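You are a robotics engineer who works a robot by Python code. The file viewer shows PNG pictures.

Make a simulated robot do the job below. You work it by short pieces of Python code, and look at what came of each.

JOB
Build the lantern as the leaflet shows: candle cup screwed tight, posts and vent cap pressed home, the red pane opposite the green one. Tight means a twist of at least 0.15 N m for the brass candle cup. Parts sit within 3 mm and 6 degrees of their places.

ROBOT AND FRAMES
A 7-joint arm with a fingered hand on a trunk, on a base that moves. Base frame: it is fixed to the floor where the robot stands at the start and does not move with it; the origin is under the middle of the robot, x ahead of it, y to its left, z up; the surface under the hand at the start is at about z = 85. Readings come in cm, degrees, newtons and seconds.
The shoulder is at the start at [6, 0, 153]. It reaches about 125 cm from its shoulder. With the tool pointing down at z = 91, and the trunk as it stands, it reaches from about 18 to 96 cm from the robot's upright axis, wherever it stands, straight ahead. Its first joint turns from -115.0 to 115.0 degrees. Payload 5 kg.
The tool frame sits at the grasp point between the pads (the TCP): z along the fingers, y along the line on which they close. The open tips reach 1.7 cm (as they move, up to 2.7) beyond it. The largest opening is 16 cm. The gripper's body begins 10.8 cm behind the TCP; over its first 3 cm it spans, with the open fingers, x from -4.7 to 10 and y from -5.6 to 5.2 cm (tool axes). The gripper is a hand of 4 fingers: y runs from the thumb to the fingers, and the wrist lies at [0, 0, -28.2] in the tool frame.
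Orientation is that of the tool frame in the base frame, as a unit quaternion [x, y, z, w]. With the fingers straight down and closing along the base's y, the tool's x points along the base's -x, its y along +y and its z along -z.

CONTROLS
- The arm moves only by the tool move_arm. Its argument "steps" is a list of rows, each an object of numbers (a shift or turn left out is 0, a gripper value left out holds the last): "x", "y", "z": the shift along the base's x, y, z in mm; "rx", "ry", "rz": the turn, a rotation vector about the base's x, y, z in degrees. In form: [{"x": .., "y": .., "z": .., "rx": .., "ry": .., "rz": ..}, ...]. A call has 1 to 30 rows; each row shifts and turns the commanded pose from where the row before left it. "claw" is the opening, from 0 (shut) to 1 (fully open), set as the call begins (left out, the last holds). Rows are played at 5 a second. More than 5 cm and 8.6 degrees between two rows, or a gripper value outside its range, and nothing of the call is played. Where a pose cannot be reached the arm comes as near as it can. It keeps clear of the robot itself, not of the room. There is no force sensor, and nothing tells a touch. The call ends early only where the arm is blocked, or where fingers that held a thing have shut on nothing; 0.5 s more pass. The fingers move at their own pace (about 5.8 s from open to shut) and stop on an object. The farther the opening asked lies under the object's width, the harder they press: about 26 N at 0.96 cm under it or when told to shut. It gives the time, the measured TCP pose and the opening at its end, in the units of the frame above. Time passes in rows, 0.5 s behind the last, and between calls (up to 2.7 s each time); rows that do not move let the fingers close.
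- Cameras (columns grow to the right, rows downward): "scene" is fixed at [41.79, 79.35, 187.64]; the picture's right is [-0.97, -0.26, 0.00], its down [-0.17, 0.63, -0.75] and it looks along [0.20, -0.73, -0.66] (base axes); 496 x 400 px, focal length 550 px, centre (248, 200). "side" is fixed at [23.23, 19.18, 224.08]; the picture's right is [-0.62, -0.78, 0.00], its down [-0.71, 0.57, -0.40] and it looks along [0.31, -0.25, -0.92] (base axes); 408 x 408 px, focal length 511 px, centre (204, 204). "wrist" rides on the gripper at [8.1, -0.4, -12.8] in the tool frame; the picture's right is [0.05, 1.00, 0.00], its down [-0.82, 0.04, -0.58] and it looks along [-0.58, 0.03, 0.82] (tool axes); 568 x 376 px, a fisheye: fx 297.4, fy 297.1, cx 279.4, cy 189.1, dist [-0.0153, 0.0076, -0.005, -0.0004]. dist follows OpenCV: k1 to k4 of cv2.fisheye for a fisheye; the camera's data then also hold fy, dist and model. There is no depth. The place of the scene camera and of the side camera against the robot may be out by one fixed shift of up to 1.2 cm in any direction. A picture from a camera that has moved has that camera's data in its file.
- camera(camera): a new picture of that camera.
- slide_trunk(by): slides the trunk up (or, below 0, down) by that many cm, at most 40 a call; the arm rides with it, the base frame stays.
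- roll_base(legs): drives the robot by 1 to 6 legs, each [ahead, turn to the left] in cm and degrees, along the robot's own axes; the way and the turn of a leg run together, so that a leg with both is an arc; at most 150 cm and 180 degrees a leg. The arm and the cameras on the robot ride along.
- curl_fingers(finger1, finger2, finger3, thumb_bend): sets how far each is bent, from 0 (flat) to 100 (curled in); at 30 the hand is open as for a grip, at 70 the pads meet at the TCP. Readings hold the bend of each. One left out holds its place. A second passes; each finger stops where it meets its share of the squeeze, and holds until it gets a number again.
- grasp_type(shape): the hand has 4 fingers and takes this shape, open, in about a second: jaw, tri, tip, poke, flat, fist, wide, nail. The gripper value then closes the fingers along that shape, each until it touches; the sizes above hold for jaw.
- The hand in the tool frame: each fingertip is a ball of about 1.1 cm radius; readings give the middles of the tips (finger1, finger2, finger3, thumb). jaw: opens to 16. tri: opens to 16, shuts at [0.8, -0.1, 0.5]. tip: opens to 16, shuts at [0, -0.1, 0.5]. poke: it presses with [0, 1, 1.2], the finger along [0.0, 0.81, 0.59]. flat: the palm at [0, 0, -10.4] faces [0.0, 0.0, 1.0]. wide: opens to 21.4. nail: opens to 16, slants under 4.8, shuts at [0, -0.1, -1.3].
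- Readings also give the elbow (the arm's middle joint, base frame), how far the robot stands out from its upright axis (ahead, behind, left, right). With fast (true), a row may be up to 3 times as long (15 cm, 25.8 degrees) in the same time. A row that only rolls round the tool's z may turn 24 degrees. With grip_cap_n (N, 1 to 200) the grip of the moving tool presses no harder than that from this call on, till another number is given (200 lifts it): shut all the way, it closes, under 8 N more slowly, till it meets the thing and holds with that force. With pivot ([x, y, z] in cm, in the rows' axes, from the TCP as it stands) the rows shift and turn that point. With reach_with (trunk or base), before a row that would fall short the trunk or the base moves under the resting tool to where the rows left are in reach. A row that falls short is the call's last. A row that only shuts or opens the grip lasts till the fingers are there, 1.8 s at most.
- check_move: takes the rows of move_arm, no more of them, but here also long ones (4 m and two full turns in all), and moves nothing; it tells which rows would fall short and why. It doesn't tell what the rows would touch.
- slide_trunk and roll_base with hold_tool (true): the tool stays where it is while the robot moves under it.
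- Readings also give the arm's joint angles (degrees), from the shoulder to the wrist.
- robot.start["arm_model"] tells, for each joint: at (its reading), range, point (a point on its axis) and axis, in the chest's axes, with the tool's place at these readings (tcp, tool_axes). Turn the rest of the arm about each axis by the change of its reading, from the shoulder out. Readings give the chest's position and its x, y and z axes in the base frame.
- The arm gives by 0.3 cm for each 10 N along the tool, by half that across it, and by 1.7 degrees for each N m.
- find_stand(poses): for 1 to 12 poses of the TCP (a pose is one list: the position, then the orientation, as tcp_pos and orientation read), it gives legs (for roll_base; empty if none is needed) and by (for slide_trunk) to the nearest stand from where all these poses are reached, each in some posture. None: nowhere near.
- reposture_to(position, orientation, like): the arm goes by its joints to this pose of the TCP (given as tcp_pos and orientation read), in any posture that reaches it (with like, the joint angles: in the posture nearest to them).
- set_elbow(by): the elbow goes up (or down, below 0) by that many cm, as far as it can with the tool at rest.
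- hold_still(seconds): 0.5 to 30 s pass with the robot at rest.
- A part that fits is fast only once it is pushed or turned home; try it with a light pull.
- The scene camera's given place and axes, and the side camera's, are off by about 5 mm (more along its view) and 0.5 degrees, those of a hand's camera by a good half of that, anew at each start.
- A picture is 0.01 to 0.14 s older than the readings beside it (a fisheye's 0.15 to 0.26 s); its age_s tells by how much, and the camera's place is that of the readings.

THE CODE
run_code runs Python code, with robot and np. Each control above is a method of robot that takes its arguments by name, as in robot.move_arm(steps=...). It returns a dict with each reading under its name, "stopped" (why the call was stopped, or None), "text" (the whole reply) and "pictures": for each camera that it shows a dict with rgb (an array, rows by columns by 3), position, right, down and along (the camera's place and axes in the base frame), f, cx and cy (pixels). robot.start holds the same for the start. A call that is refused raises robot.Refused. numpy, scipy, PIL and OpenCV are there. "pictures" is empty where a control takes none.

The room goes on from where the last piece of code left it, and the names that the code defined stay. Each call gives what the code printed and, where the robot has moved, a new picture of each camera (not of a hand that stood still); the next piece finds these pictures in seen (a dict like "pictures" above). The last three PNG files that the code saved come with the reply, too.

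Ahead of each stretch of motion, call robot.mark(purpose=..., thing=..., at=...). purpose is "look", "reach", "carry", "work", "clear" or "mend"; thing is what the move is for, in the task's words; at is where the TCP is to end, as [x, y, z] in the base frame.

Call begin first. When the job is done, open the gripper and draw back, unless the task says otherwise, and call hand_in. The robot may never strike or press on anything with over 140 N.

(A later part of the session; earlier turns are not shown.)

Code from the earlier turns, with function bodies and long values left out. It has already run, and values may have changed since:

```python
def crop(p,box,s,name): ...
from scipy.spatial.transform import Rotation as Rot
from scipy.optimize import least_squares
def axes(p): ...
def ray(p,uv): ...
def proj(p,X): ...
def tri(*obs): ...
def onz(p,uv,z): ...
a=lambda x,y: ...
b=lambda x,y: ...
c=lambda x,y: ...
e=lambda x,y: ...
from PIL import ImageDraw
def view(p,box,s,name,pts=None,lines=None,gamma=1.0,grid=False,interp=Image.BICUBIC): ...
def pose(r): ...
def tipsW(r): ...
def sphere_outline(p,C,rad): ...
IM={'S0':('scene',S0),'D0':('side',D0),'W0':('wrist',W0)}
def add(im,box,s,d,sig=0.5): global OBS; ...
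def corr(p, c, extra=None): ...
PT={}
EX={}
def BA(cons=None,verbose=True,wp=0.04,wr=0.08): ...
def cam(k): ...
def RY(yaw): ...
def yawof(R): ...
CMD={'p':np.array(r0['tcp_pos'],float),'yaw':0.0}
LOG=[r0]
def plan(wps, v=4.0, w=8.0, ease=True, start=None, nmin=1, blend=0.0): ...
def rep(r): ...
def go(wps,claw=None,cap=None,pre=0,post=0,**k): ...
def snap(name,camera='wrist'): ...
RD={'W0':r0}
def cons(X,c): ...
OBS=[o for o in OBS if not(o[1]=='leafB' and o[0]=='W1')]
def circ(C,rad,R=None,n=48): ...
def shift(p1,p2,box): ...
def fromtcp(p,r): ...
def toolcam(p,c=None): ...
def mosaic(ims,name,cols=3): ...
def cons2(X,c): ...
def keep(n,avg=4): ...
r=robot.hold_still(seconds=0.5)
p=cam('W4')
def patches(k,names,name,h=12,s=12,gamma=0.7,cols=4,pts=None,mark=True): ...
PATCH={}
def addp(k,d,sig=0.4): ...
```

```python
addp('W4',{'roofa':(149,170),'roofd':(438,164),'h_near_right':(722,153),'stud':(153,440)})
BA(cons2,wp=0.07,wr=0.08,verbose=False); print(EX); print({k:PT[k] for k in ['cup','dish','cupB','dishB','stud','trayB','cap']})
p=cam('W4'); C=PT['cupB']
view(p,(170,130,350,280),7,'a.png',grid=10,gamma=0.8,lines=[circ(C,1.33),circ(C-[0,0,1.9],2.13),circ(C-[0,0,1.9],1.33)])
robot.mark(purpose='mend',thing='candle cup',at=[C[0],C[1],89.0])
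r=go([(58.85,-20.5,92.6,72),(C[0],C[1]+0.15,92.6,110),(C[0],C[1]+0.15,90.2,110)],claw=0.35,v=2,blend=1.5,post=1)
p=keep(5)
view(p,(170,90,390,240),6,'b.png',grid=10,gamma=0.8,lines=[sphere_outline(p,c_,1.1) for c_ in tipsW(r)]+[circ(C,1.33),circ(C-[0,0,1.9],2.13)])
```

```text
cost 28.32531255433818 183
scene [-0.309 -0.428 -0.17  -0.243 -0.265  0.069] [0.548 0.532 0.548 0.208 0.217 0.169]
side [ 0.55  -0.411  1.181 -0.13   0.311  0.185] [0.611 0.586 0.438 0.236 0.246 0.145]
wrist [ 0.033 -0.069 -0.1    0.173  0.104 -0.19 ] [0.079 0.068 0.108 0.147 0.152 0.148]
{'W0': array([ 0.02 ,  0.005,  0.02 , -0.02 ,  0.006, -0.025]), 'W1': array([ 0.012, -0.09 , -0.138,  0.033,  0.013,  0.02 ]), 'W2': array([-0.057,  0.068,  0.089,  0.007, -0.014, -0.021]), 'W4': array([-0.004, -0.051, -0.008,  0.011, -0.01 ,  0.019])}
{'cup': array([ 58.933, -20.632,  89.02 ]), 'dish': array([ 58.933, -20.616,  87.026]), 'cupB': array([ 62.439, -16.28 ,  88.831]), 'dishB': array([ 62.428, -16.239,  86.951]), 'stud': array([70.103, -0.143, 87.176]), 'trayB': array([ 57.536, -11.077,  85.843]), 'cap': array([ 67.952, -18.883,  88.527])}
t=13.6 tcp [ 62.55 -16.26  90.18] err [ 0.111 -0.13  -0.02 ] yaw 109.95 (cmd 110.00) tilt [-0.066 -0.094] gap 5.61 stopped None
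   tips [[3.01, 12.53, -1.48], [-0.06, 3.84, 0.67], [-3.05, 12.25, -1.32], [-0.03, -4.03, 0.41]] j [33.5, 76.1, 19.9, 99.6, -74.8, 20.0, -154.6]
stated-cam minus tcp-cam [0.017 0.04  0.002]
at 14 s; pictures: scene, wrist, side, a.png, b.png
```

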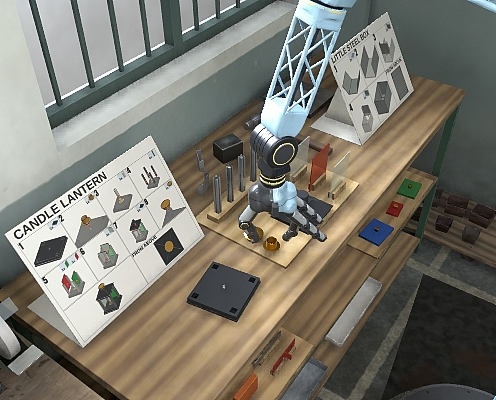

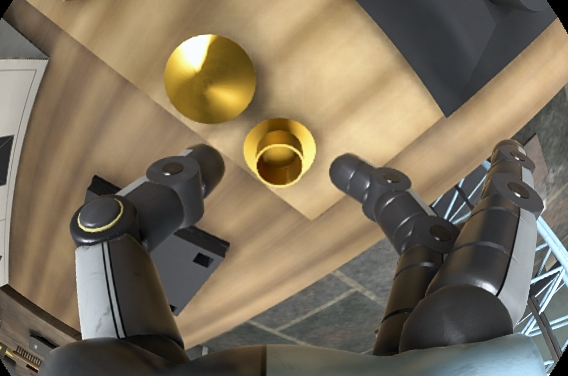

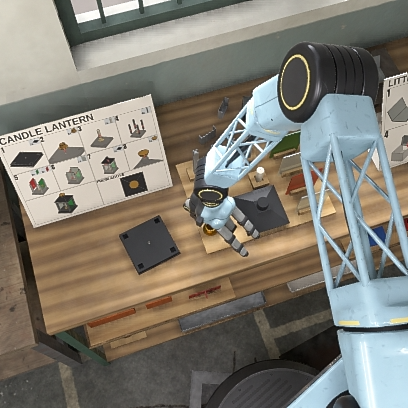

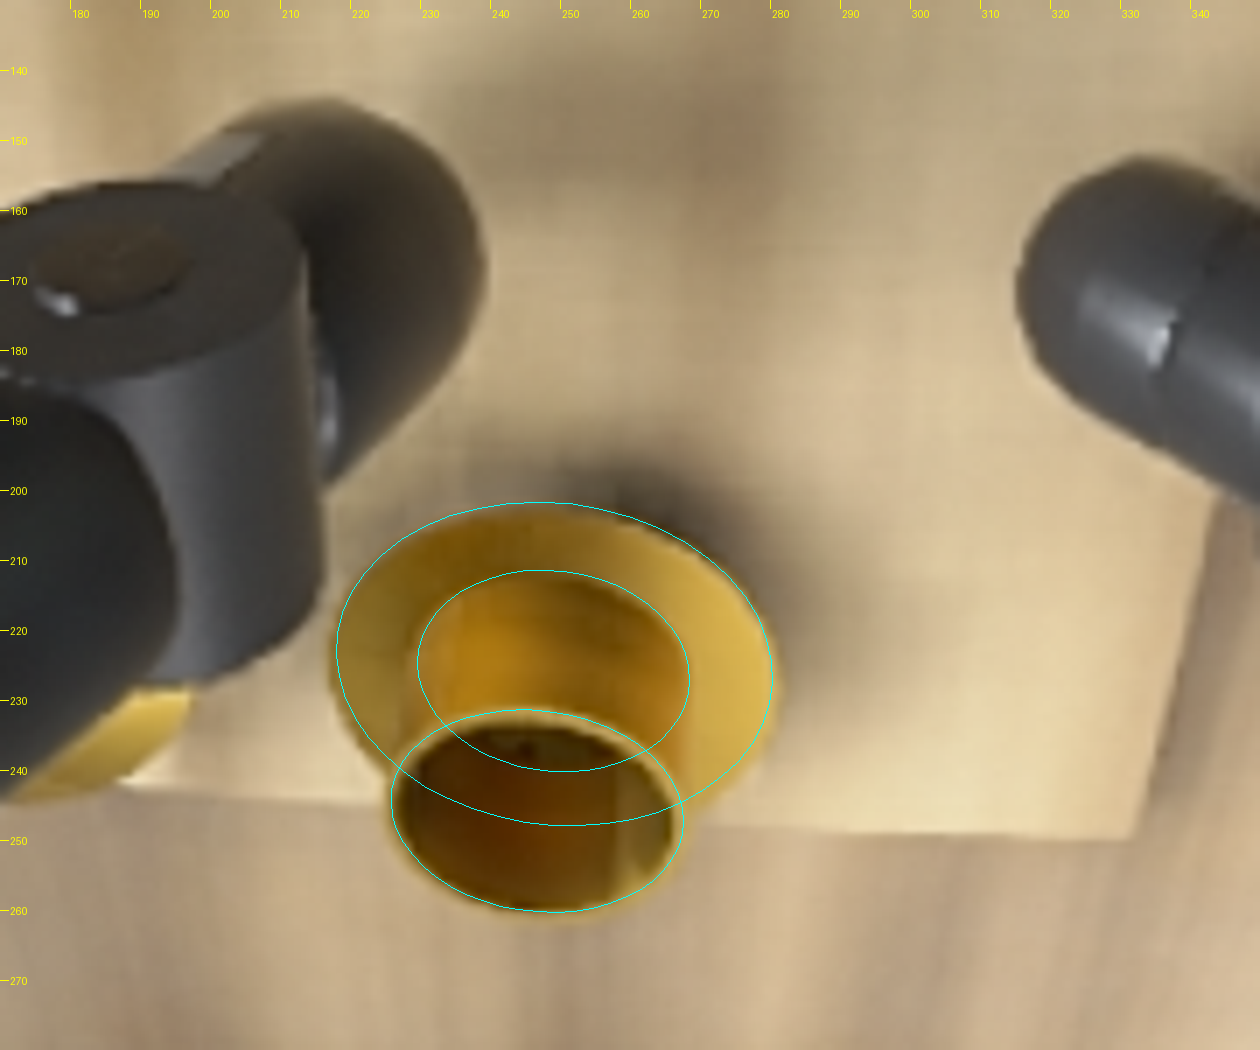

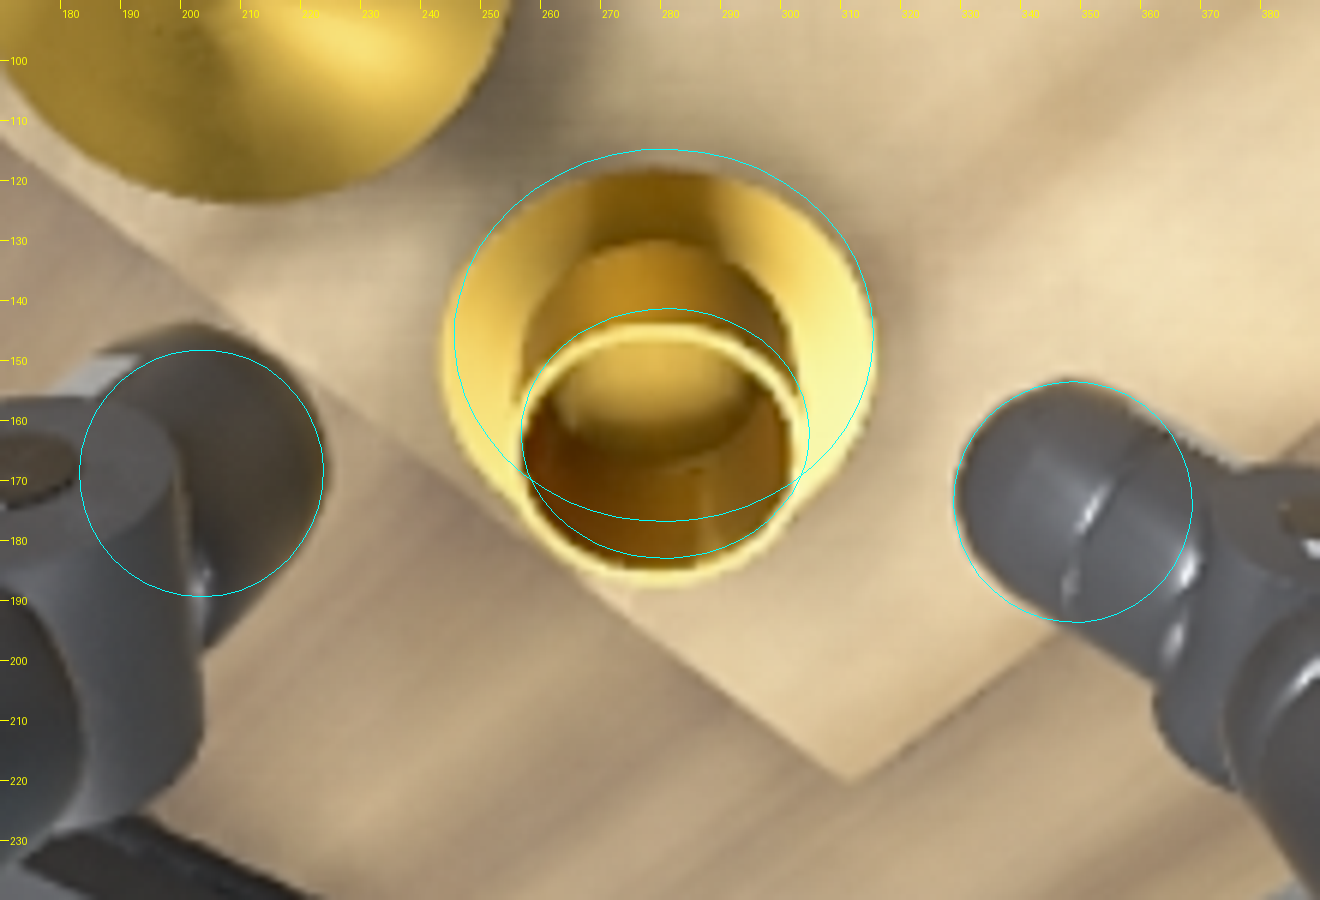

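```python
add('W5',(170,90),6,{'cupB':(658,455),'trayB':(849,784)},0.4)
patches('W5',['roofd','h_near_left','cap','trayB'],'a.png',h=14)
view(p,(150,20,280,140),8,'b.png',grid=10)
```

```text
at 14 s; pictures: a.png, b.png
```

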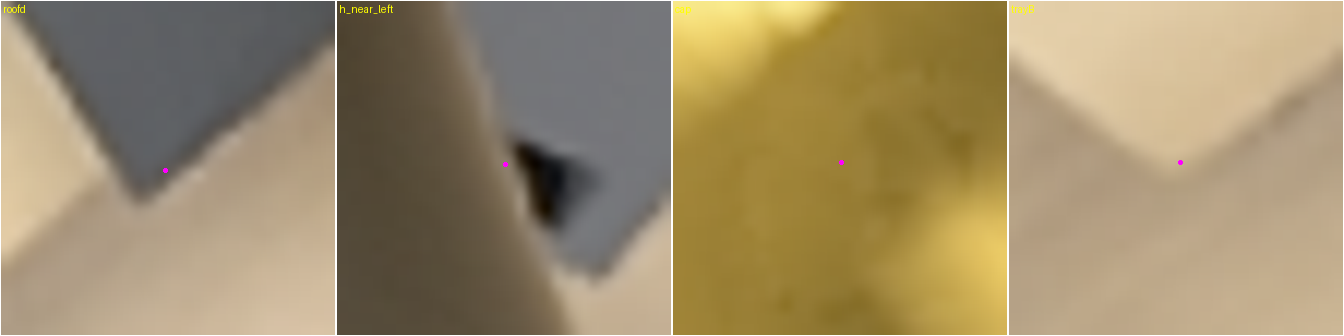

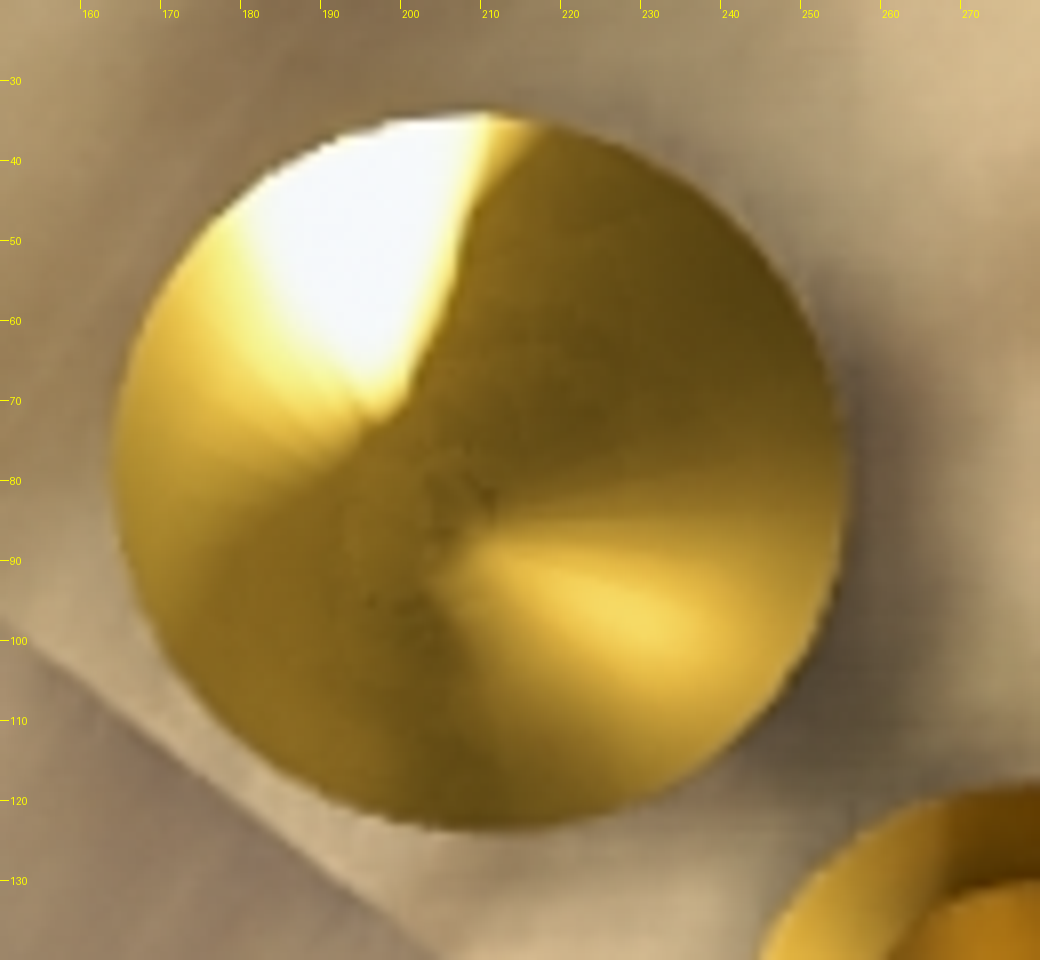

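```python
addp('W5',{'roofd':(139,211)})
add('W5',(150,20),8,{'caprim':(480,472)},0.4); add('W1',(290,115),7,{'caprim':(233,583)},0.7); add('D0',(170,120),7,{'caprim':(252,627)},0.5)
BA(cons2,wp=0.07,wr=0.08,verbose=False); print(EX); print({k:PT[k] for k in ['cupB','dishB','stud','trayB','cap','caprim']})
def truetool(k):
    # tool pose implied by the (fitted) camera pose
    p=cam(k); q=toolcam(p); R=Rot.from_matrix(axes(p).T@axes(q)); return p['position']-R.apply(q['position']),R
t,R=truetool('W5'); print(t,yawof(R),R.inv().apply(PT['cupB']-t),PT['cupB']-t)
```

```text
cost 32.81986284115853 192
scene [-0.255 -0.338 -0.279 -0.243 -0.278  0.012] [0.542 0.526 0.499 0.206 0.215 0.166]
side [ 0.528 -0.389  1.107 -0.16   0.309  0.129] [0.609 0.585 0.4   0.234 0.243 0.143]
wrist [ 0.078 -0.063 -0.102  0.217  0.133 -0.244] [0.075 0.067 0.102 0.144 0.144 0.145]
{'W0': array([ 0.01 ,  0.006,  0.02 , -0.022, -0.003, -0.024]), 'W1': array([ 0.025, -0.097, -0.128,  0.032,  0.022,  0.033]), 'W2': array([-0.036,  0.104,  0.134,  0.004, -0.012, -0.011]), 'W4': array([ 0.019, -0.02 ,  0.034,  0.011, -0.009,  0.034]), 'W5': array([ 0.013, -0.065, -0.095,  0.012,  0.023, -0.043])}
{'cupB': array([ 62.391, -16.182,  88.779]), 'dishB': array([ 62.372, -16.169,  86.901]), 'stud': array([70.033, -0.054, 87.13 ]), 'trayB': array([ 57.471, -11.016,  85.801]), 'cap': array([ 67.9  , -18.806,  88.479]), 'caprim': array([ 67.762, -18.936,  87.094])}
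[ 62.563 -16.377  90.217] 109.97735612577104 [-0.244  0.09   1.438] [-0.171  0.195 -1.438]
at 14 s; pictures: none, as the robot has not moved
```

```python
def rel(d,dyaw=0): return list(CMD['p']+np.array(d,float))+[CMD['yaw']+dyaw]
def grip(claw,cap=None,n=1):
    kw={} if cap is None else {'grip_cap_n':cap}
    r=robot.move_arm(steps=[{'x':0}]*n,claw=claw,**kw); LOG.append(r); rep(r); return r
robot.mark(purpose='reach',thing='candle cup',at=[62.4,-16.2,88.85])
r=go(rel((-0.2,0.17,-1.35)),v=0.7)
r=grip(0,10)
p=keep(6)
view(p,(190,100,370,230),7,'a.png',grid=10,gamma=0.8,lines=[sphere_outline(p,c_,1.1) for c_ in tipsW(r)]+[circ(PT['cupB'],1.38),circ(PT['cupB']-[0,0,1.9],2.18)])
```

```text
t=14.7 tcp [ 62.19 -16.22  88.85] err [-0.049 -0.26  -0.   ] yaw 109.95 (cmd 110.00) tilt [-0.225 -0.122] gap 5.61 stopped None
   tips [[3.01, 12.53, -1.48], [-0.06, 3.84, 0.67], [-3.05, 12.25, -1.32], [-0.03, -4.03, 0.41]] j [32.8, 77.3, 19.0, 98.8, -75.6, 19.1, -153.7]
t=16.8 tcp [ 62.2  -16.2   88.82] err [-0.039 -0.24  -0.03 ] yaw 109.95 (cmd 110.00) tilt [-0.066 -0.094] gap 2.42 stopped None
   tips [[2.96, 11.34, -0.49], [-0.08, 2.15, 0.58], [-3.03, 11.25, -0.31], [-0.03, -2.53, 0.33]] j [32.8, 77.3, 18.9, 98.8, -75.6, 19.0, -153.6]
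stated-cam minus tcp-cam [0.187 0.06  0.012]
at 17 s; pictures: scene, wrist, side, a.png
```

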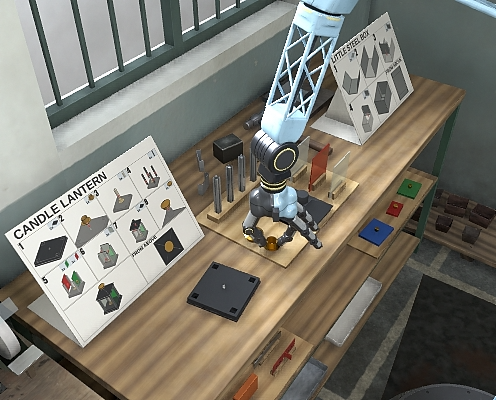

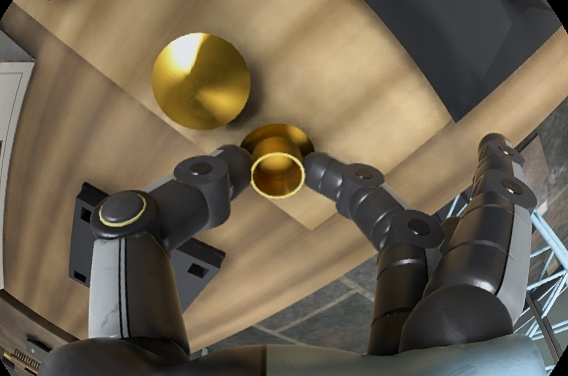

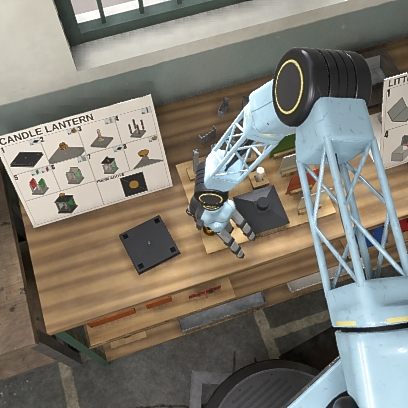

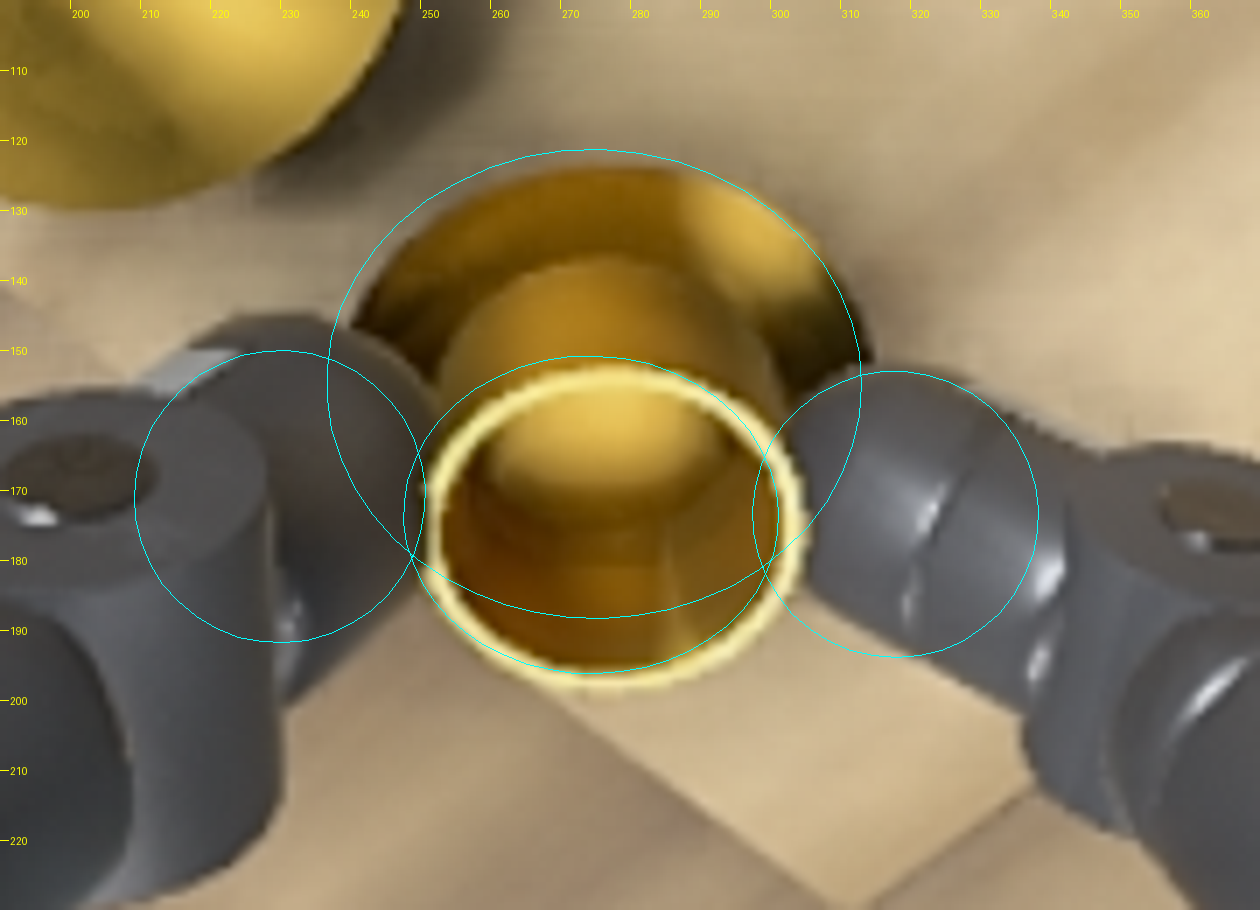

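```python
from scipy.ndimage import map_coordinates, gaussian_filter
HK=['h_far_right','h_far_left','h_near_left','h_near_right']
BC=np.mean([PT[k] for k in HK],0); print(BC,PT['stud'])
wps=[(62.3,-16,93,110),(BC[0],BC[1],94,128),(BC[0],BC[1],92,128)]
print(robot.check_move(steps=plan(wps,blend=3))['text'])
robot.mark(purpose='carry',thing='candle cup',at=[BC[0],BC[1],90.4])
r=go(wps,blend=3,v=3,cap=20,post=2); print(r['text'])
p=keep(7)
view(p,(130,30,430,300),4.5,'a.png',grid=10,gamma=0.6,pts=[PT[k] for k in HK]+[BC])
```

```text
[70.044 -0.043 86.702] [70.033 -0.054 87.13 ]
every row is in reach
fingertips at the last pose, as now bent (base frame): [[63.1, -9.5, 92.4], [68.4, -1.5, 91.3], [59.4, -4.7, 92.3], [72.1, 1.4, 91.6]]
t=19.7 tcp [70.23 -0.25 91.84] err [ 0.186 -0.207 -0.16 ] yaw 128.05 (cmd 128.00) tilt [ 0.103 -0.05 ] gap 2.31 stopped None
   tips [[2.99, 9.47, 0.46], [-0.03, 2.21, 0.73], [-2.98, 9.79, 0.39], [0.02, -2.24, 0.23]] j [23.1, 78.1, 28.6, 93.6, -71.8, 29.2, -165.3]
clock: 19.7
tcp_pos: [70.23, -0.25, 91.84]
orientation: [0.899, -0.438, 0.001, 0.0]
finger_gap: 2.31
shape: tip
bend: [27.0, 64.0, 24.0, 64.0]
fingertips: [[2.99, 9.47, 0.46], [-0.03, 2.21, 0.73], [-2.98, 9.79, 0.39], [0.02, -2.24, 0.23]]
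joint angles: [23.1, 78.1, 28.6, 93.6, -71.8, 29.2, -165.3]
elbow: [52.54, -17.72, 159.52]
joints allow a turn about the tool's z of: [360.0, -10.0]
trunk travel left (down, up): [-88.5, 10.5]
robot x, y, heading: [-0.08, 0.07, -0.0]
stands out: [77.9, 31.0, 35.1, 35.0]
chest position: [-0.04, 0.98, 153.0]
chest axes: [[1.0, 0.0001, 0.0001], [-0.0001, 1.0, -0.0063], [-0.0001, 0.0063, 1.0]]
stated-cam minus tcp-cam [-0.065 -0.144  0.145]
at 20 s; pictures: scene, wrist, side, a.png
```

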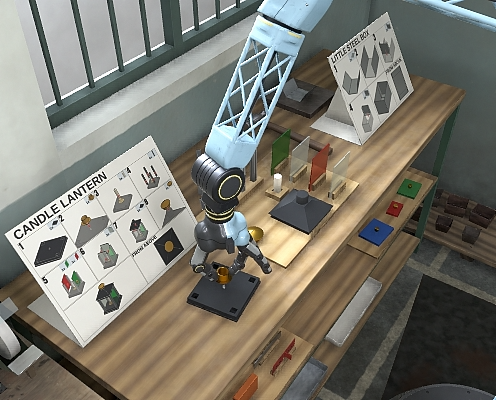

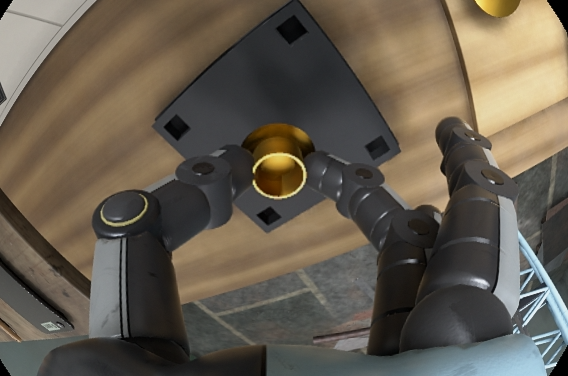

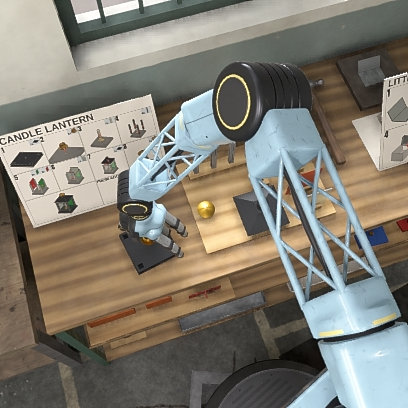

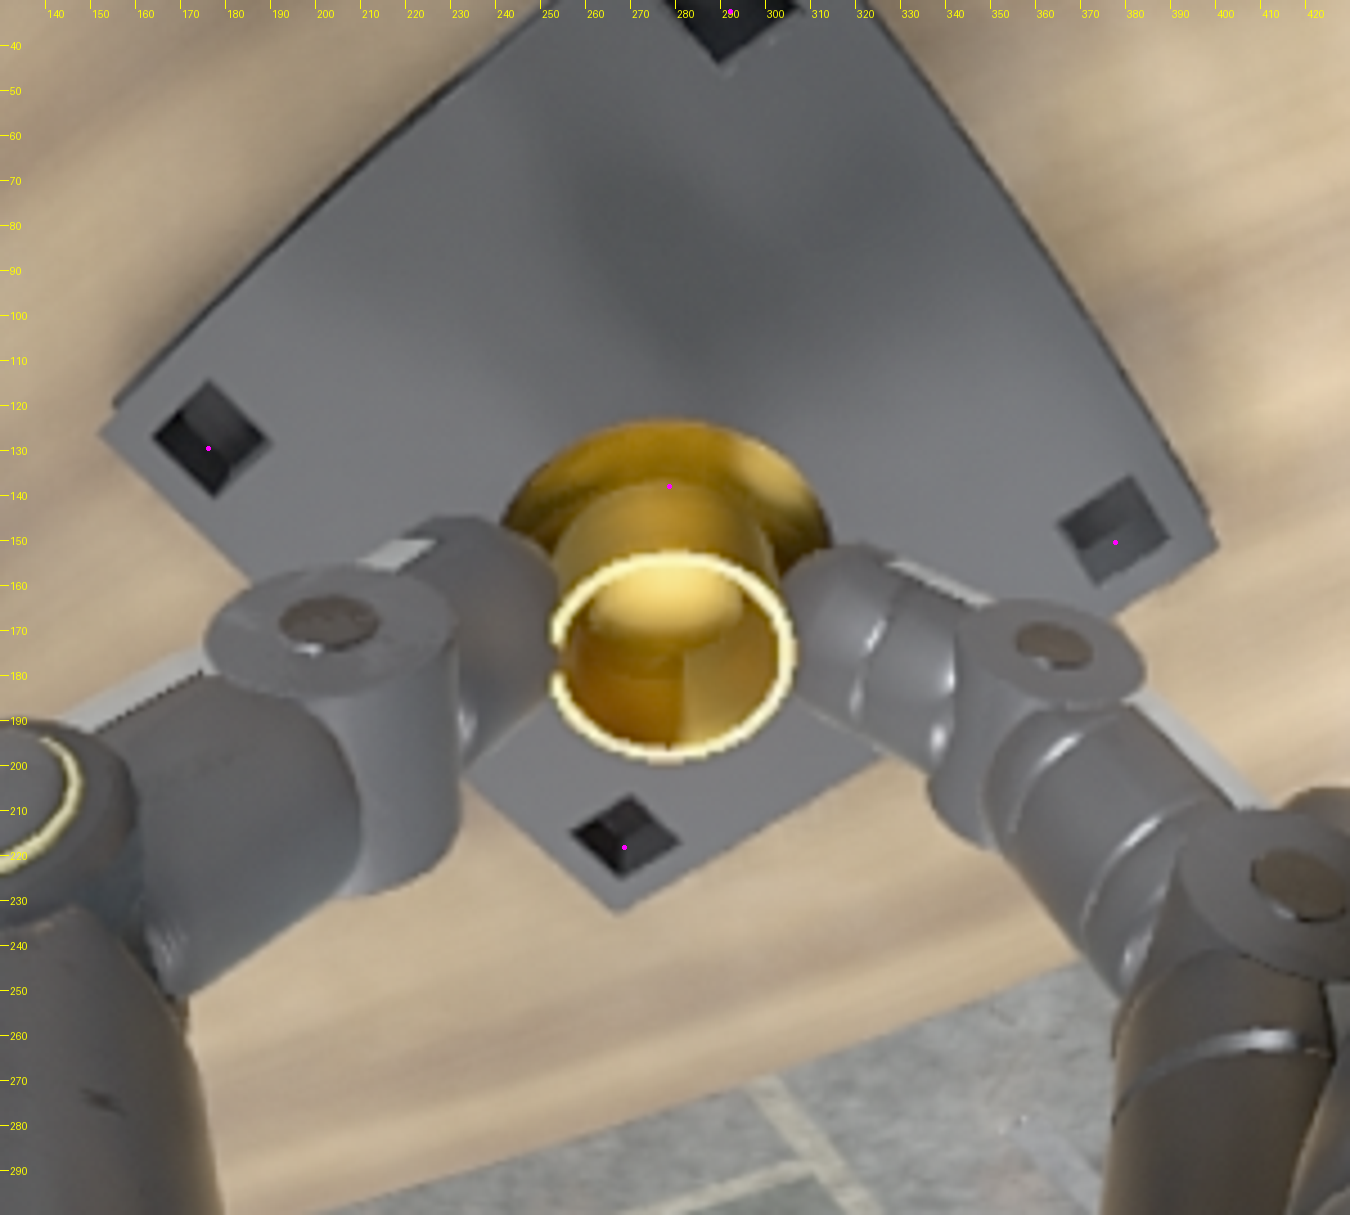

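```python
def seg(A,B,n=8,m=0.12):
    A=np.array(A,float);B=np.array(B,float);t=np.linspace(m,1-m,n)[:,None]; return A+(B-A)*t
def arc(C,rad,a0,a1,R=None,n=20):
    t=np.radians(np.linspace(a0,a1,n)); X=np.stack([rad*np.cos(t),rad*np.sin(t),0*t],1)
    return np.array(C)+(X if R is None else R.apply(X))
def findedges(p,curve,pol,rng,thr=2.0):
    U=proj(p,curve); T=np.gradient(U,axis=0); T/=np.linalg.norm(T,axis=1)[:,None]+1e-9; N=np.stack([T[:,1],-T[:,0]],1)
    s=np.arange(-rng-0.75,rng+0.76,0.125); G=U[:,None,:]+s[None,:,None]*N[:,None,:]-0.5
    if 'sm' not in p: p['sm']=gaussian_filter(np.asarray(p['rgb'],float),(0.6,0.6,0))
    V=np.stack([np.mean([map_coordinates(p['sm'][...,c],[G[...,1]+o*T[:,None,1],G[...,0]+o*T[:,None,0]],order=1,mode='nearest') for o in (-1,0,1)],0) for c in range(3)],-1)
    D=(V[:,8:]-V[:,:-8]); s=s[4:-4]
    g=np.linalg.norm(D,axis=2)/1.73 if pol==0 else pol*D.mean(2)
    g=gaussian_filter(g,(0,2)); i=g.argmax(1); ok=(i>0)&(i<len(s)-1)&(g.max(1)>thr)
    H,W=p['sm'].shape[:2]; ok&=(U[:,0]>2)&(U[:,0]<W-2)&(U[:,1]>2)&(U[:,1]<H-2)
    return U+s[i][:,None]*N,N,ok
def efit(model,x0,sig,rngs=(4,2.5,1.5,1.5),thr=2.0,px=0.3,pr=True):
    # model(x) -> list of (camera, curve, polarity)
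    x0=np.array(x0,float); x=x0.copy(); sig=np.array(sig,float)
    for rng in rngs:
        E=[findedges(p,c,pol,rng,thr) for p,c,pol in model(x)]
        def res(x):
            return np.concatenate([(((proj(p,c)-e[0])*e[1]).sum(1)/px)[e[2]] for (p,c,pol),e in zip(model(x),E)]+[(x-x0)/sig])
        s=least_squares(res,x,loss='cauchy' if rng<3 else 'soft_l1',f_scale=1.5); x=s.x
    sd=np.sqrt(np.diag(np.linalg.pinv(s.jac.T@s.jac)))
    if pr: print('fit',x,'sd',sd,'n',len(s.fun)-len(x),'medpx %.2f'%(np.median(np.abs(s.fun[:-len(x)]))*px))
    efit.E=E; return x
def Rz(a): return Rot.from_euler('z',a,degrees=True)
def sq(C,h,R,n=6,m=0.15,hy=None):
    hy=h if hy is None else hy
    K=np.array(C)+R.apply([[h,-hy,0],[h,hy,0],[-h,hy,0],[-h,-hy,0],[h,-hy,0]]); return [seg(K[i],K[i+1],n,m) for i in range(4)]
HS=[(1,-1),(1,1),(-1,1),(-1,-1)]
def holes(b,a=None): 
    a=HA if a is None else a
    return [np.array(b[:3])+Rz(b[3]).apply([i*a,j*a,0]) for i,j in HS]
HA=4.98
def showfit(model,x,p,box,s,name,gamma=0.6):
    M=model(x); return view(p,box,s,name,gamma=gamma,grid=10,lines=[c for q,c,_ in M if q is p],pts=[u for (q,c,_),e in zip(M,efit.E) if q is p for u in e[0][e[2]]])
p=cam('W7')
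print(np.linalg.norm(PT[HK[0]]-PT[HK[1]]))
mb=lambda x:[(p,c,0) for H in holes(x) for c in sq(H,x[4],Rz(x[3]))]
xb=efit(mb,[BC[0]+0.1,BC[1]-0.15,BC[2],-10.3,0.63],[1,1,1,3,0.1])
t,R=truetool('W7')
def mc(x):
    Rc=R*Rot.from_rotvec(np.radians([x[3],x[4],0])); C=t+R.apply(x[:3])
    return [(p,arc(C,x[5],-60,240,Rc,40),1),(p,arc(C,x[6],-60,240,Rc,40),-1),(p,arc(C+Rc.apply([0,0,x[8]]),x[7],-65,75,Rc,30),0)]
xc=efit(mc,[0,0,0.05,0,0,1.38,1.26,2.18,1.9],[1,1,0.1,3,3,.05,.05,.05,0.05],rngs=(2,1.5,1,1))
print('cup bottom',t+R.apply(xc[:3]+Rot.from_rotvec(np.radians([xc[3],xc[4],0])).apply([0,0,3.0])),'rim',t+R.apply(xc[:3]),'tool',t)
showfit(mc,xc,p,(230,110,330,210),9,'a.png')
```

```text
9.972731685240737
fit [ 70.109  -0.127  86.57  -10.125   0.72 ] sd [0.005 0.007 0.011 0.035 0.003] n 90 medpx 0.12
fit [-0.1    0.04   0.055  2.744  1.021  1.269  1.437  2.206  1.849] sd [0.061 0.005 0.095 0.24  0.468 0.011 0.012 0.019 0.031] n 110 medpx 0.12
cup bottom [70.291 -0.144 88.791] rim [70.14  -0.189 91.787] tool [70.233 -0.243 91.842]
at 20 s; pictures: a.png
```

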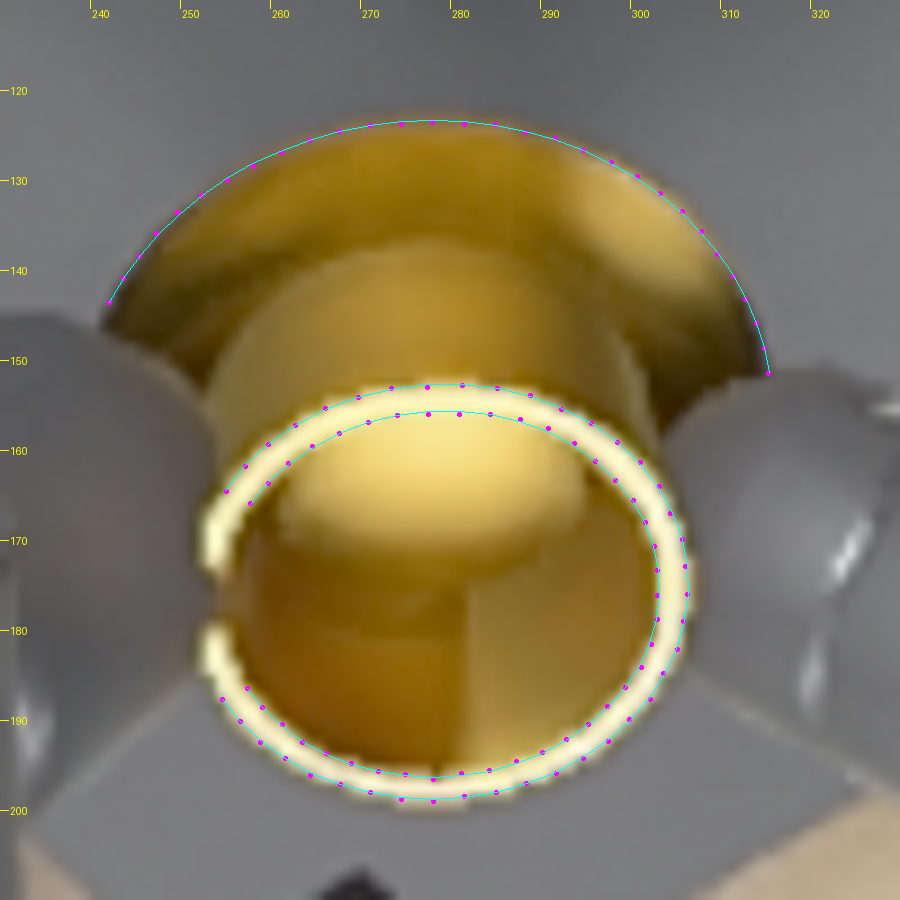

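```python
for k in ['W5','W6']:
    p=cam(k); t,R=truetool(k); z0=t[2]-88.78
    x_=efit(mc,[-0.15,0.05 if k=='W5' else 0,z0,0,0,1.27,1.435,2.2,1.85],[1,1,0.1,3,3,.05,.05,.05,0.05],rngs=(2,1.5,1,1))
CMD['tilt']=np.zeros(2); CMD['off']=np.zeros(3)
def RT(yaw,tilt): return RY(yaw)*Rot.from_rotvec(np.radians([tilt[0],tilt[1],0]))
def tcpcmd(): return CMD['p']-RT(CMD['yaw'],CMD['tilt']).apply(CMD['off'])
def setoff(off):
    t=tcpcmd(); CMD['off']=np.array(off,float); CMD['p']=t+RT(CMD['yaw'],CMD['tilt']).apply(CMD['off'])
def full(wps):
    out=[];tl=list(CMD['tilt'])
    for q in wps:
        q=list(q)
        if len(q)==6: tl=q[4:]
        out.append(q[:4]+tl)
    return out
def plan(wps,v=4.0,w=8.0,ease=True,nmin=1,blend=0.0):
    Q=np.array([list(CMD['p'])+[CMD['yaw']]+list(CMD['tilt'])]+full(wps),float)
    if blend>0 and len(Q)>2:
        N=[Q[0]]
        for i in range(1,len(Q)-1):
            la=max(np.linalg.norm((Q[i]-Q[i-1])[:3]),1e-6); lb=max(np.linalg.norm((Q[i+1]-Q[i])[:3]),1e-6)
            A=Q[i]+(Q[i-1]-Q[i])*min(blend/la,0.5); B=Q[i]+(Q[i+1]-Q[i])*min(blend/lb,0.5)
            for t in np.linspace(0,1,7): N.append((1-t)**2*A+2*t*(1-t)*Q[i]+t*t*B)
        Q=np.array(N+[Q[-1]])
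    d=np.diff(Q,axis=0); c=np.maximum(np.maximum(np.linalg.norm(d[:,:3],axis=1)/v,np.linalg.norm(d[:,3:],axis=1)/w),1e-9); s=np.r_[0,np.cumsum(c)]
    n=max(nmin,1)
    while True:
        pr=np.ones(n)
        if ease: pr=np.minimum(1,np.minimum(np.arange(n)+0.7,n-np.arange(n)-0.3)/2.5)
        if pr.sum()>=s[-1]-1e-9: break
        n+=1
    u=np.r_[0,np.cumsum(pr)]/pr.sum()*s[-1]
    Z=np.stack([np.interp(u,s,Q[:,j]) for j in range(6)],1)
    Rs=[RT(z[3],z[4:]) for z in Z]; Ts=[z[:3]-R.apply(CMD['off']) for z,R in zip(Z,Rs)]
    rows=[]
    for i in range(n):
        a=(Ts[i+1]-Ts[i])*10; rv=np.degrees((Rs[i+1]*Rs[i].inv()).as_rotvec())
        rows.append({k:round(float(x),4) for k,x in zip(['x','y','z','rx','ry','rz'],list(a)+list(rv))})
    return rows
def rep(r):
    t,R=pose(r); e=np.degrees((R*RT(CMD['yaw'],CMD['tilt']).inv()).as_rotvec())
    print('t=%.1f'%r['clock'],'tcp',t,'err',t-tcpcmd(),'yawcmd %.2f'%CMD['yaw'],'roterr',e,'gap',r['finger_gap'],'stopped',r['stopped'])
    print('   tips',r['fingertips'],'j',r['joint angles'])
def go(wps,claw=None,cap=None,pre=0,post=0,**k):
    if np.ndim(wps[0])==0: wps=[wps]
    rows=[{'x':0}]*pre+plan(wps,**k)+[{'x':0}]*post
    kw={}
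    if claw is not None: kw['claw']=float(claw)
    if cap is not None: kw['grip_cap_n']=cap
    while rows:
        r=robot.move_arm(steps=rows[:30],**kw); rows=rows[30:]; kw={}; LOG.append(r)
        if r['stopped']: print(r['text']); break
    q=full(wps)[-1]; CMD['p']=np.array(q[:3],float); CMD['yaw']=float(q[3]); CMD['tilt']=np.array(q[4:],float); rep(r)
    if r['stopped']: raise RuntimeError('stopped')
    return r
```

```text
fit [-0.302  0.087  1.441 -0.033 -0.162  1.265  1.432  2.226  1.808] sd [0.055 0.005 0.093 0.268 0.63  0.01  0.012 0.019 0.036] n 106 medpx 0.13
fit [-0.085 -0.033  0.044  1.803  0.215  1.267  1.428  2.215  1.82 ] sd [0.058 0.004 0.09  0.235 0.46  0.01  0.011 0.018 0.03 ] n 110 medpx 0.12
at 20 s; pictures: none, as the robot has not moved
```

```python
setoff([-0.1,0.04,0.05])
r=go(rel((-0.03,0.06,-1.25))+[-2.7,-0.8],v=0.5,post=1)
def meas_cup(k,vis=(0,1,2,3)):
    global p,t,R,xb,xc
    p=cam(k); t,R=truetool(k)
    m=lambda x:[(p,c,0) for i,H in enumerate(holes(x)) if i in vis for c in sq(H,x[4],Rz(x[3]))]
    xb=efit(m,list(xb[:4])+[0.72],[1,1,1,3,0.01])
    xc=efit(mc,list(xc[:5])+[1.267,1.432,2.215,1.82],[1,1,0.3,3,3,.003,.003,.005,0.01],rngs=(2,1.5,1,1))
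    Rc=R*Rot.from_rotvec(np.radians([xc[3],xc[4],0])); rim=t+R.apply(xc[:3])
    print('rim-base',rim-xb[:3],'bottom-base',rim+Rc.apply([0,0,3.0])-xb[:3],'cup tilt',np.degrees(Rc.apply([0,0,1])[:2]))
keep(8); meas_cup('W8')
view(cam('S8'),(180,235,280,330),10,'a.png',grid=10,gamma=0.7)
```

```text
t=21.1 tcp [70.04 -0.1  90.69] err [ 0.024 -0.118 -0.057] yawcmd 128.00 roterr [ 0.183 -0.171 -0.21 ] gap 2.31 stopped None
   tips [[2.99, 9.47, 0.46], [-0.03, 2.21, 0.73], [-2.98, 9.79, 0.39], [0.02, -2.24, 0.23]] j [22.9, 80.4, 29.7, 90.6, -69.1, 32.9, -168.6]
stated-cam minus tcp-cam [ 0.102 -0.026 -0.038]
fit [ 69.956   0.089  86.727 -10.216   0.722] sd [0.005 0.006 0.01  0.033 0.003] n 94 medpx 0.13
fit [-0.084  0.039  0.031  2.904  0.881  1.267  1.433  2.214  1.821] sd [0.014 0.004 0.024 0.222 0.254 0.003 0.003 0.005 0.01 ] n 110 medpx 0.12
rim-base [-0.003 -0.161  3.93 ] bottom-base [ 0.016 -0.151  0.93 ] cup tilt [0.376 0.189]
at 21 s; pictures: scene, wrist, side, a.png
```

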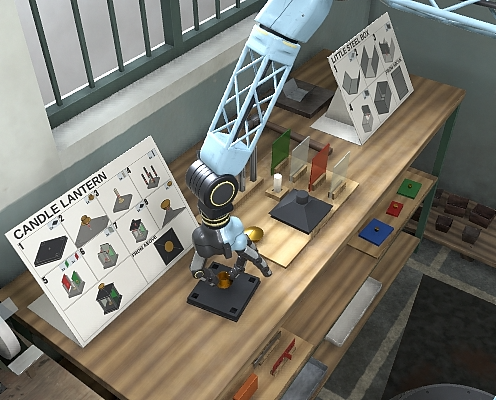

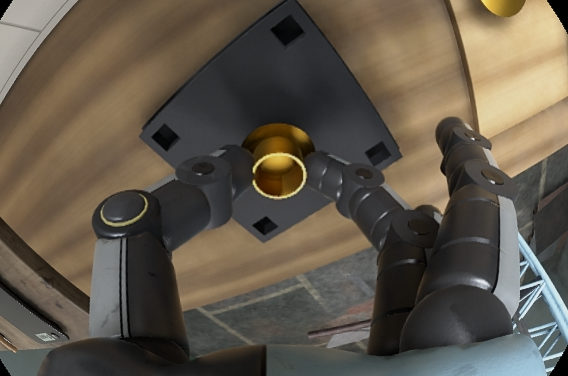

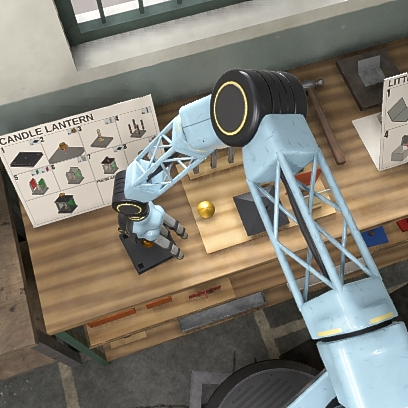

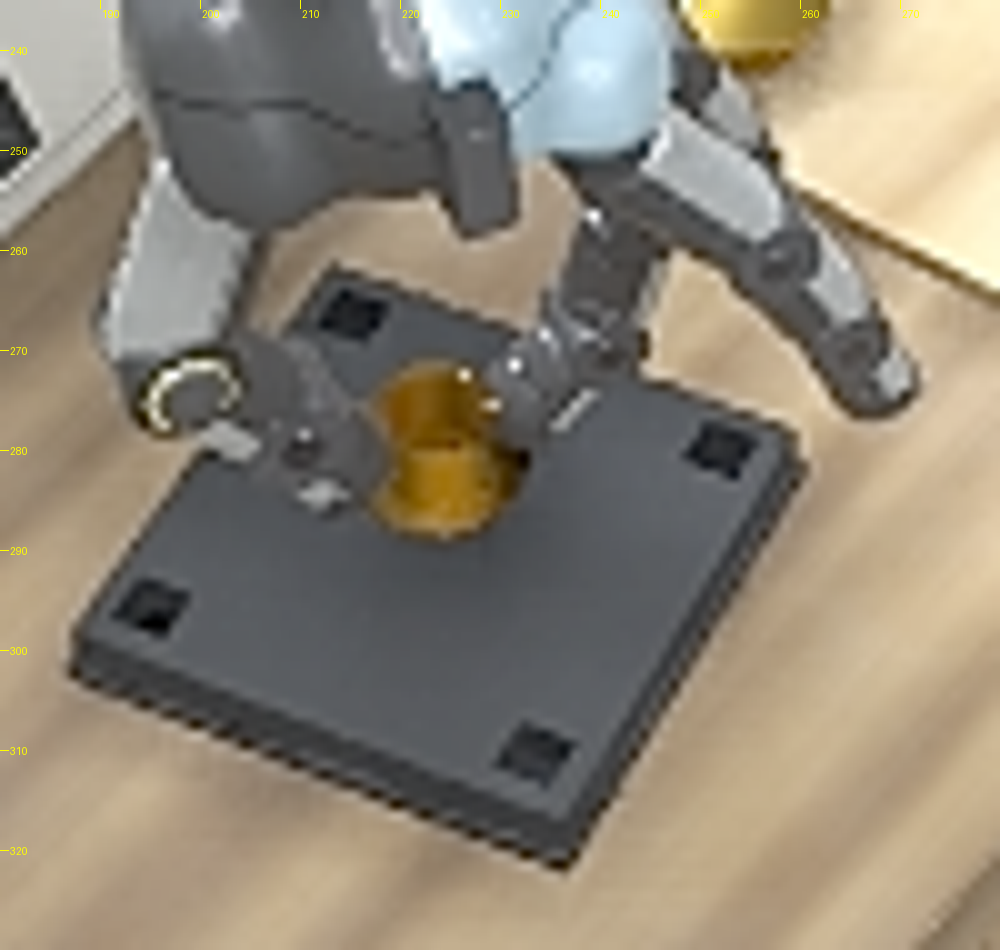

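```python
r=go([rel((0,0.14,-0.1)),rel((0,0.14,-0.85))],v=0.25,post=1)
keep(9); meas_cup('W9')
```

```text
t=22.6 tcp [70.02  0.02 89.91] err [ 0.004 -0.138  0.013] yawcmd 128.00 roterr [ 0.185 -0.169 -0.107] gap 2.31 stopped None
   tips [[2.99, 9.47, 0.46], [-0.03, 2.21, 0.73], [-3.0, 9.51, 0.47], [0.02, -2.24, 0.23]] j [22.5, 81.1, 29.4, 90.0, -69.3, 32.6, -168.4]
stated-cam minus tcp-cam [ 0.021 -0.016 -0.028]
fit [ 69.967  -0.03   86.736 -10.209   0.724] sd [0.004 0.005 0.009 0.03  0.003] n 96 medpx 0.12
fit [-0.093  0.058  0.008  2.257  0.83   1.266  1.432  2.216  1.823] sd [0.014 0.004 0.023 0.217 0.253 0.003 0.003 0.005 0.01 ] n 110 medpx 0.12
rim-base [-0.062  0.083  3.173] bottom-base [-0.073  0.076  0.173] cup tilt [-0.217 -0.135]
at 23 s; pictures: scene, wrist, side
```

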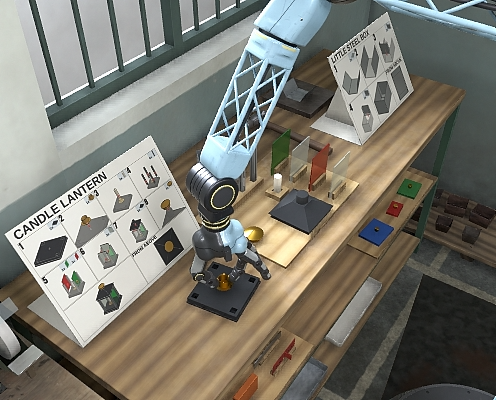

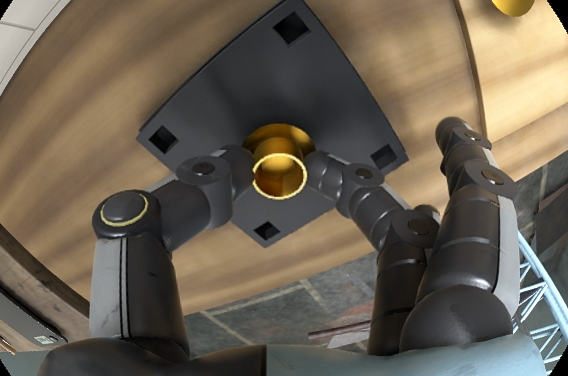

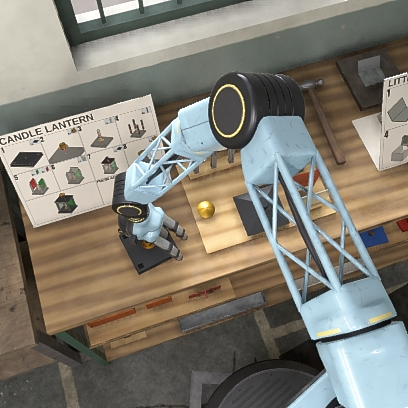

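```python
robot.mark(purpose='work',thing='candle cup',at=[70.0,0.0,89.75])
setoff([-0.09,0.05,0.0])
r=go([rel((0.04,-0.05,-0.2),-10)+[-2.4,-0.8],rel((0.04,-0.05,-0.25),-180)],post=1)
keep(10); meas_cup('W10')
```

```text
t=27.9 tcp [69.99 -0.   89.94] err [ 0.123 -0.188  0.293] yawcmd -52.00 roterr [-0.318 -0.177  0.4  ] gap 2.31 stopped None
   tips [[2.99, 9.47, 0.46], [-0.01, 2.2, 0.57], [-3.0, 9.51, 0.47], [0.03, -2.32, 0.37]] j [2.8, 74.6, 2.2, 93.8, -6.1, 9.3, -34.5]
stated-cam minus tcp-cam [ 0.195  0.138 -0.074]
fit [ 70.     -0.     86.826 -12.077   0.729] sd [0.004 0.007 0.01  0.033 0.003] n 92 medpx 0.13
fit [-0.11  -0.002  0.003  2.36   0.955  1.266  1.432  2.216  1.833] sd [0.019 0.004 0.03  0.261 0.326 0.003 0.003 0.005 0.025] n 109 medpx 0.13
rim-base [ 0.051 -0.087  3.111] bottom-base [ 0.057 -0.094  0.111] cup tilt [ 0.123 -0.134]
at 28 s; pictures: scene, wrist, side
```

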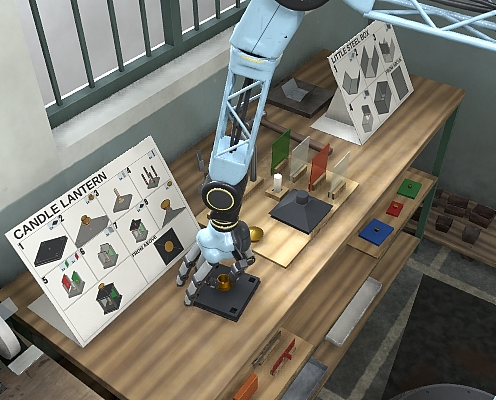

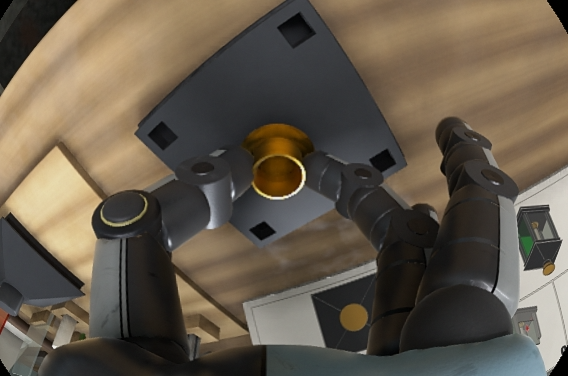

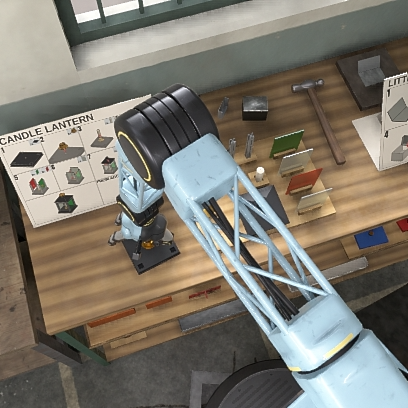

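```python
def base_yaw_search(k,b):
    p=cam(k); g=np.asarray(p['rgb'],float).mean(2); best=[]
    for a in np.arange(b[3]-60,b[3]+30,0.5):
        sc=0
        for H in holes(list(b[:3])+[a]):
            ins=np.concatenate(sq(H,0.45,Rz(a),4)); out=np.concatenate(sq(H,0.95,Rz(a),4))
            f=lambda X:map_coordinates(g,(proj(p,X)-0.5).T[::-1],order=1,mode='nearest')
            sc+=np.clip(f(out)-f(ins),-15,15).mean()
        best.append((sc,a))
    return max(best)
r=go(rel((0,0.03,-0.06),-100),post=1)
keep(11); s_,xb[3]=base_yaw_search('W11',xb); print(s_,xb[3]); meas_cup('W11')
```

```text
t=31.2 tcp [70.02 -0.   89.91] err [ 0.003 -0.264  0.323] yawcmd -152.00 roterr [0.158 0.319 0.372] gap 2.3 stopped None
   tips [[2.99, 9.47, 0.46], [-0.01, 2.2, 0.57], [-3.0, 9.51, 0.47], [0.03, -2.32, 0.37]] j [-10.3, 76.1, -12.8, 91.8, 40.7, 16.4, 29.3]
stated-cam minus tcp-cam [ 0.115  0.057 -0.13 ]
60.0 -10.077298907892299
fit [ 70.003  -0.001  86.85  -12.153   0.725] sd [0.005 0.004 0.008 0.027 0.002] n 89 medpx 0.01
fit [-0.076 -0.002 -0.067  2.18   0.535  1.268  1.417  2.215  1.822] sd [0.02  0.005 0.029 0.298 0.449 0.003 0.006 0.005 0.01 ] n 90 medpx 0.12
rim-base [-0.066 -0.029  3.137] bottom-base [-0.092 -0.039  0.137] cup tilt [-0.5   -0.183]
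at 31 s; pictures: scene, wrist, side
```

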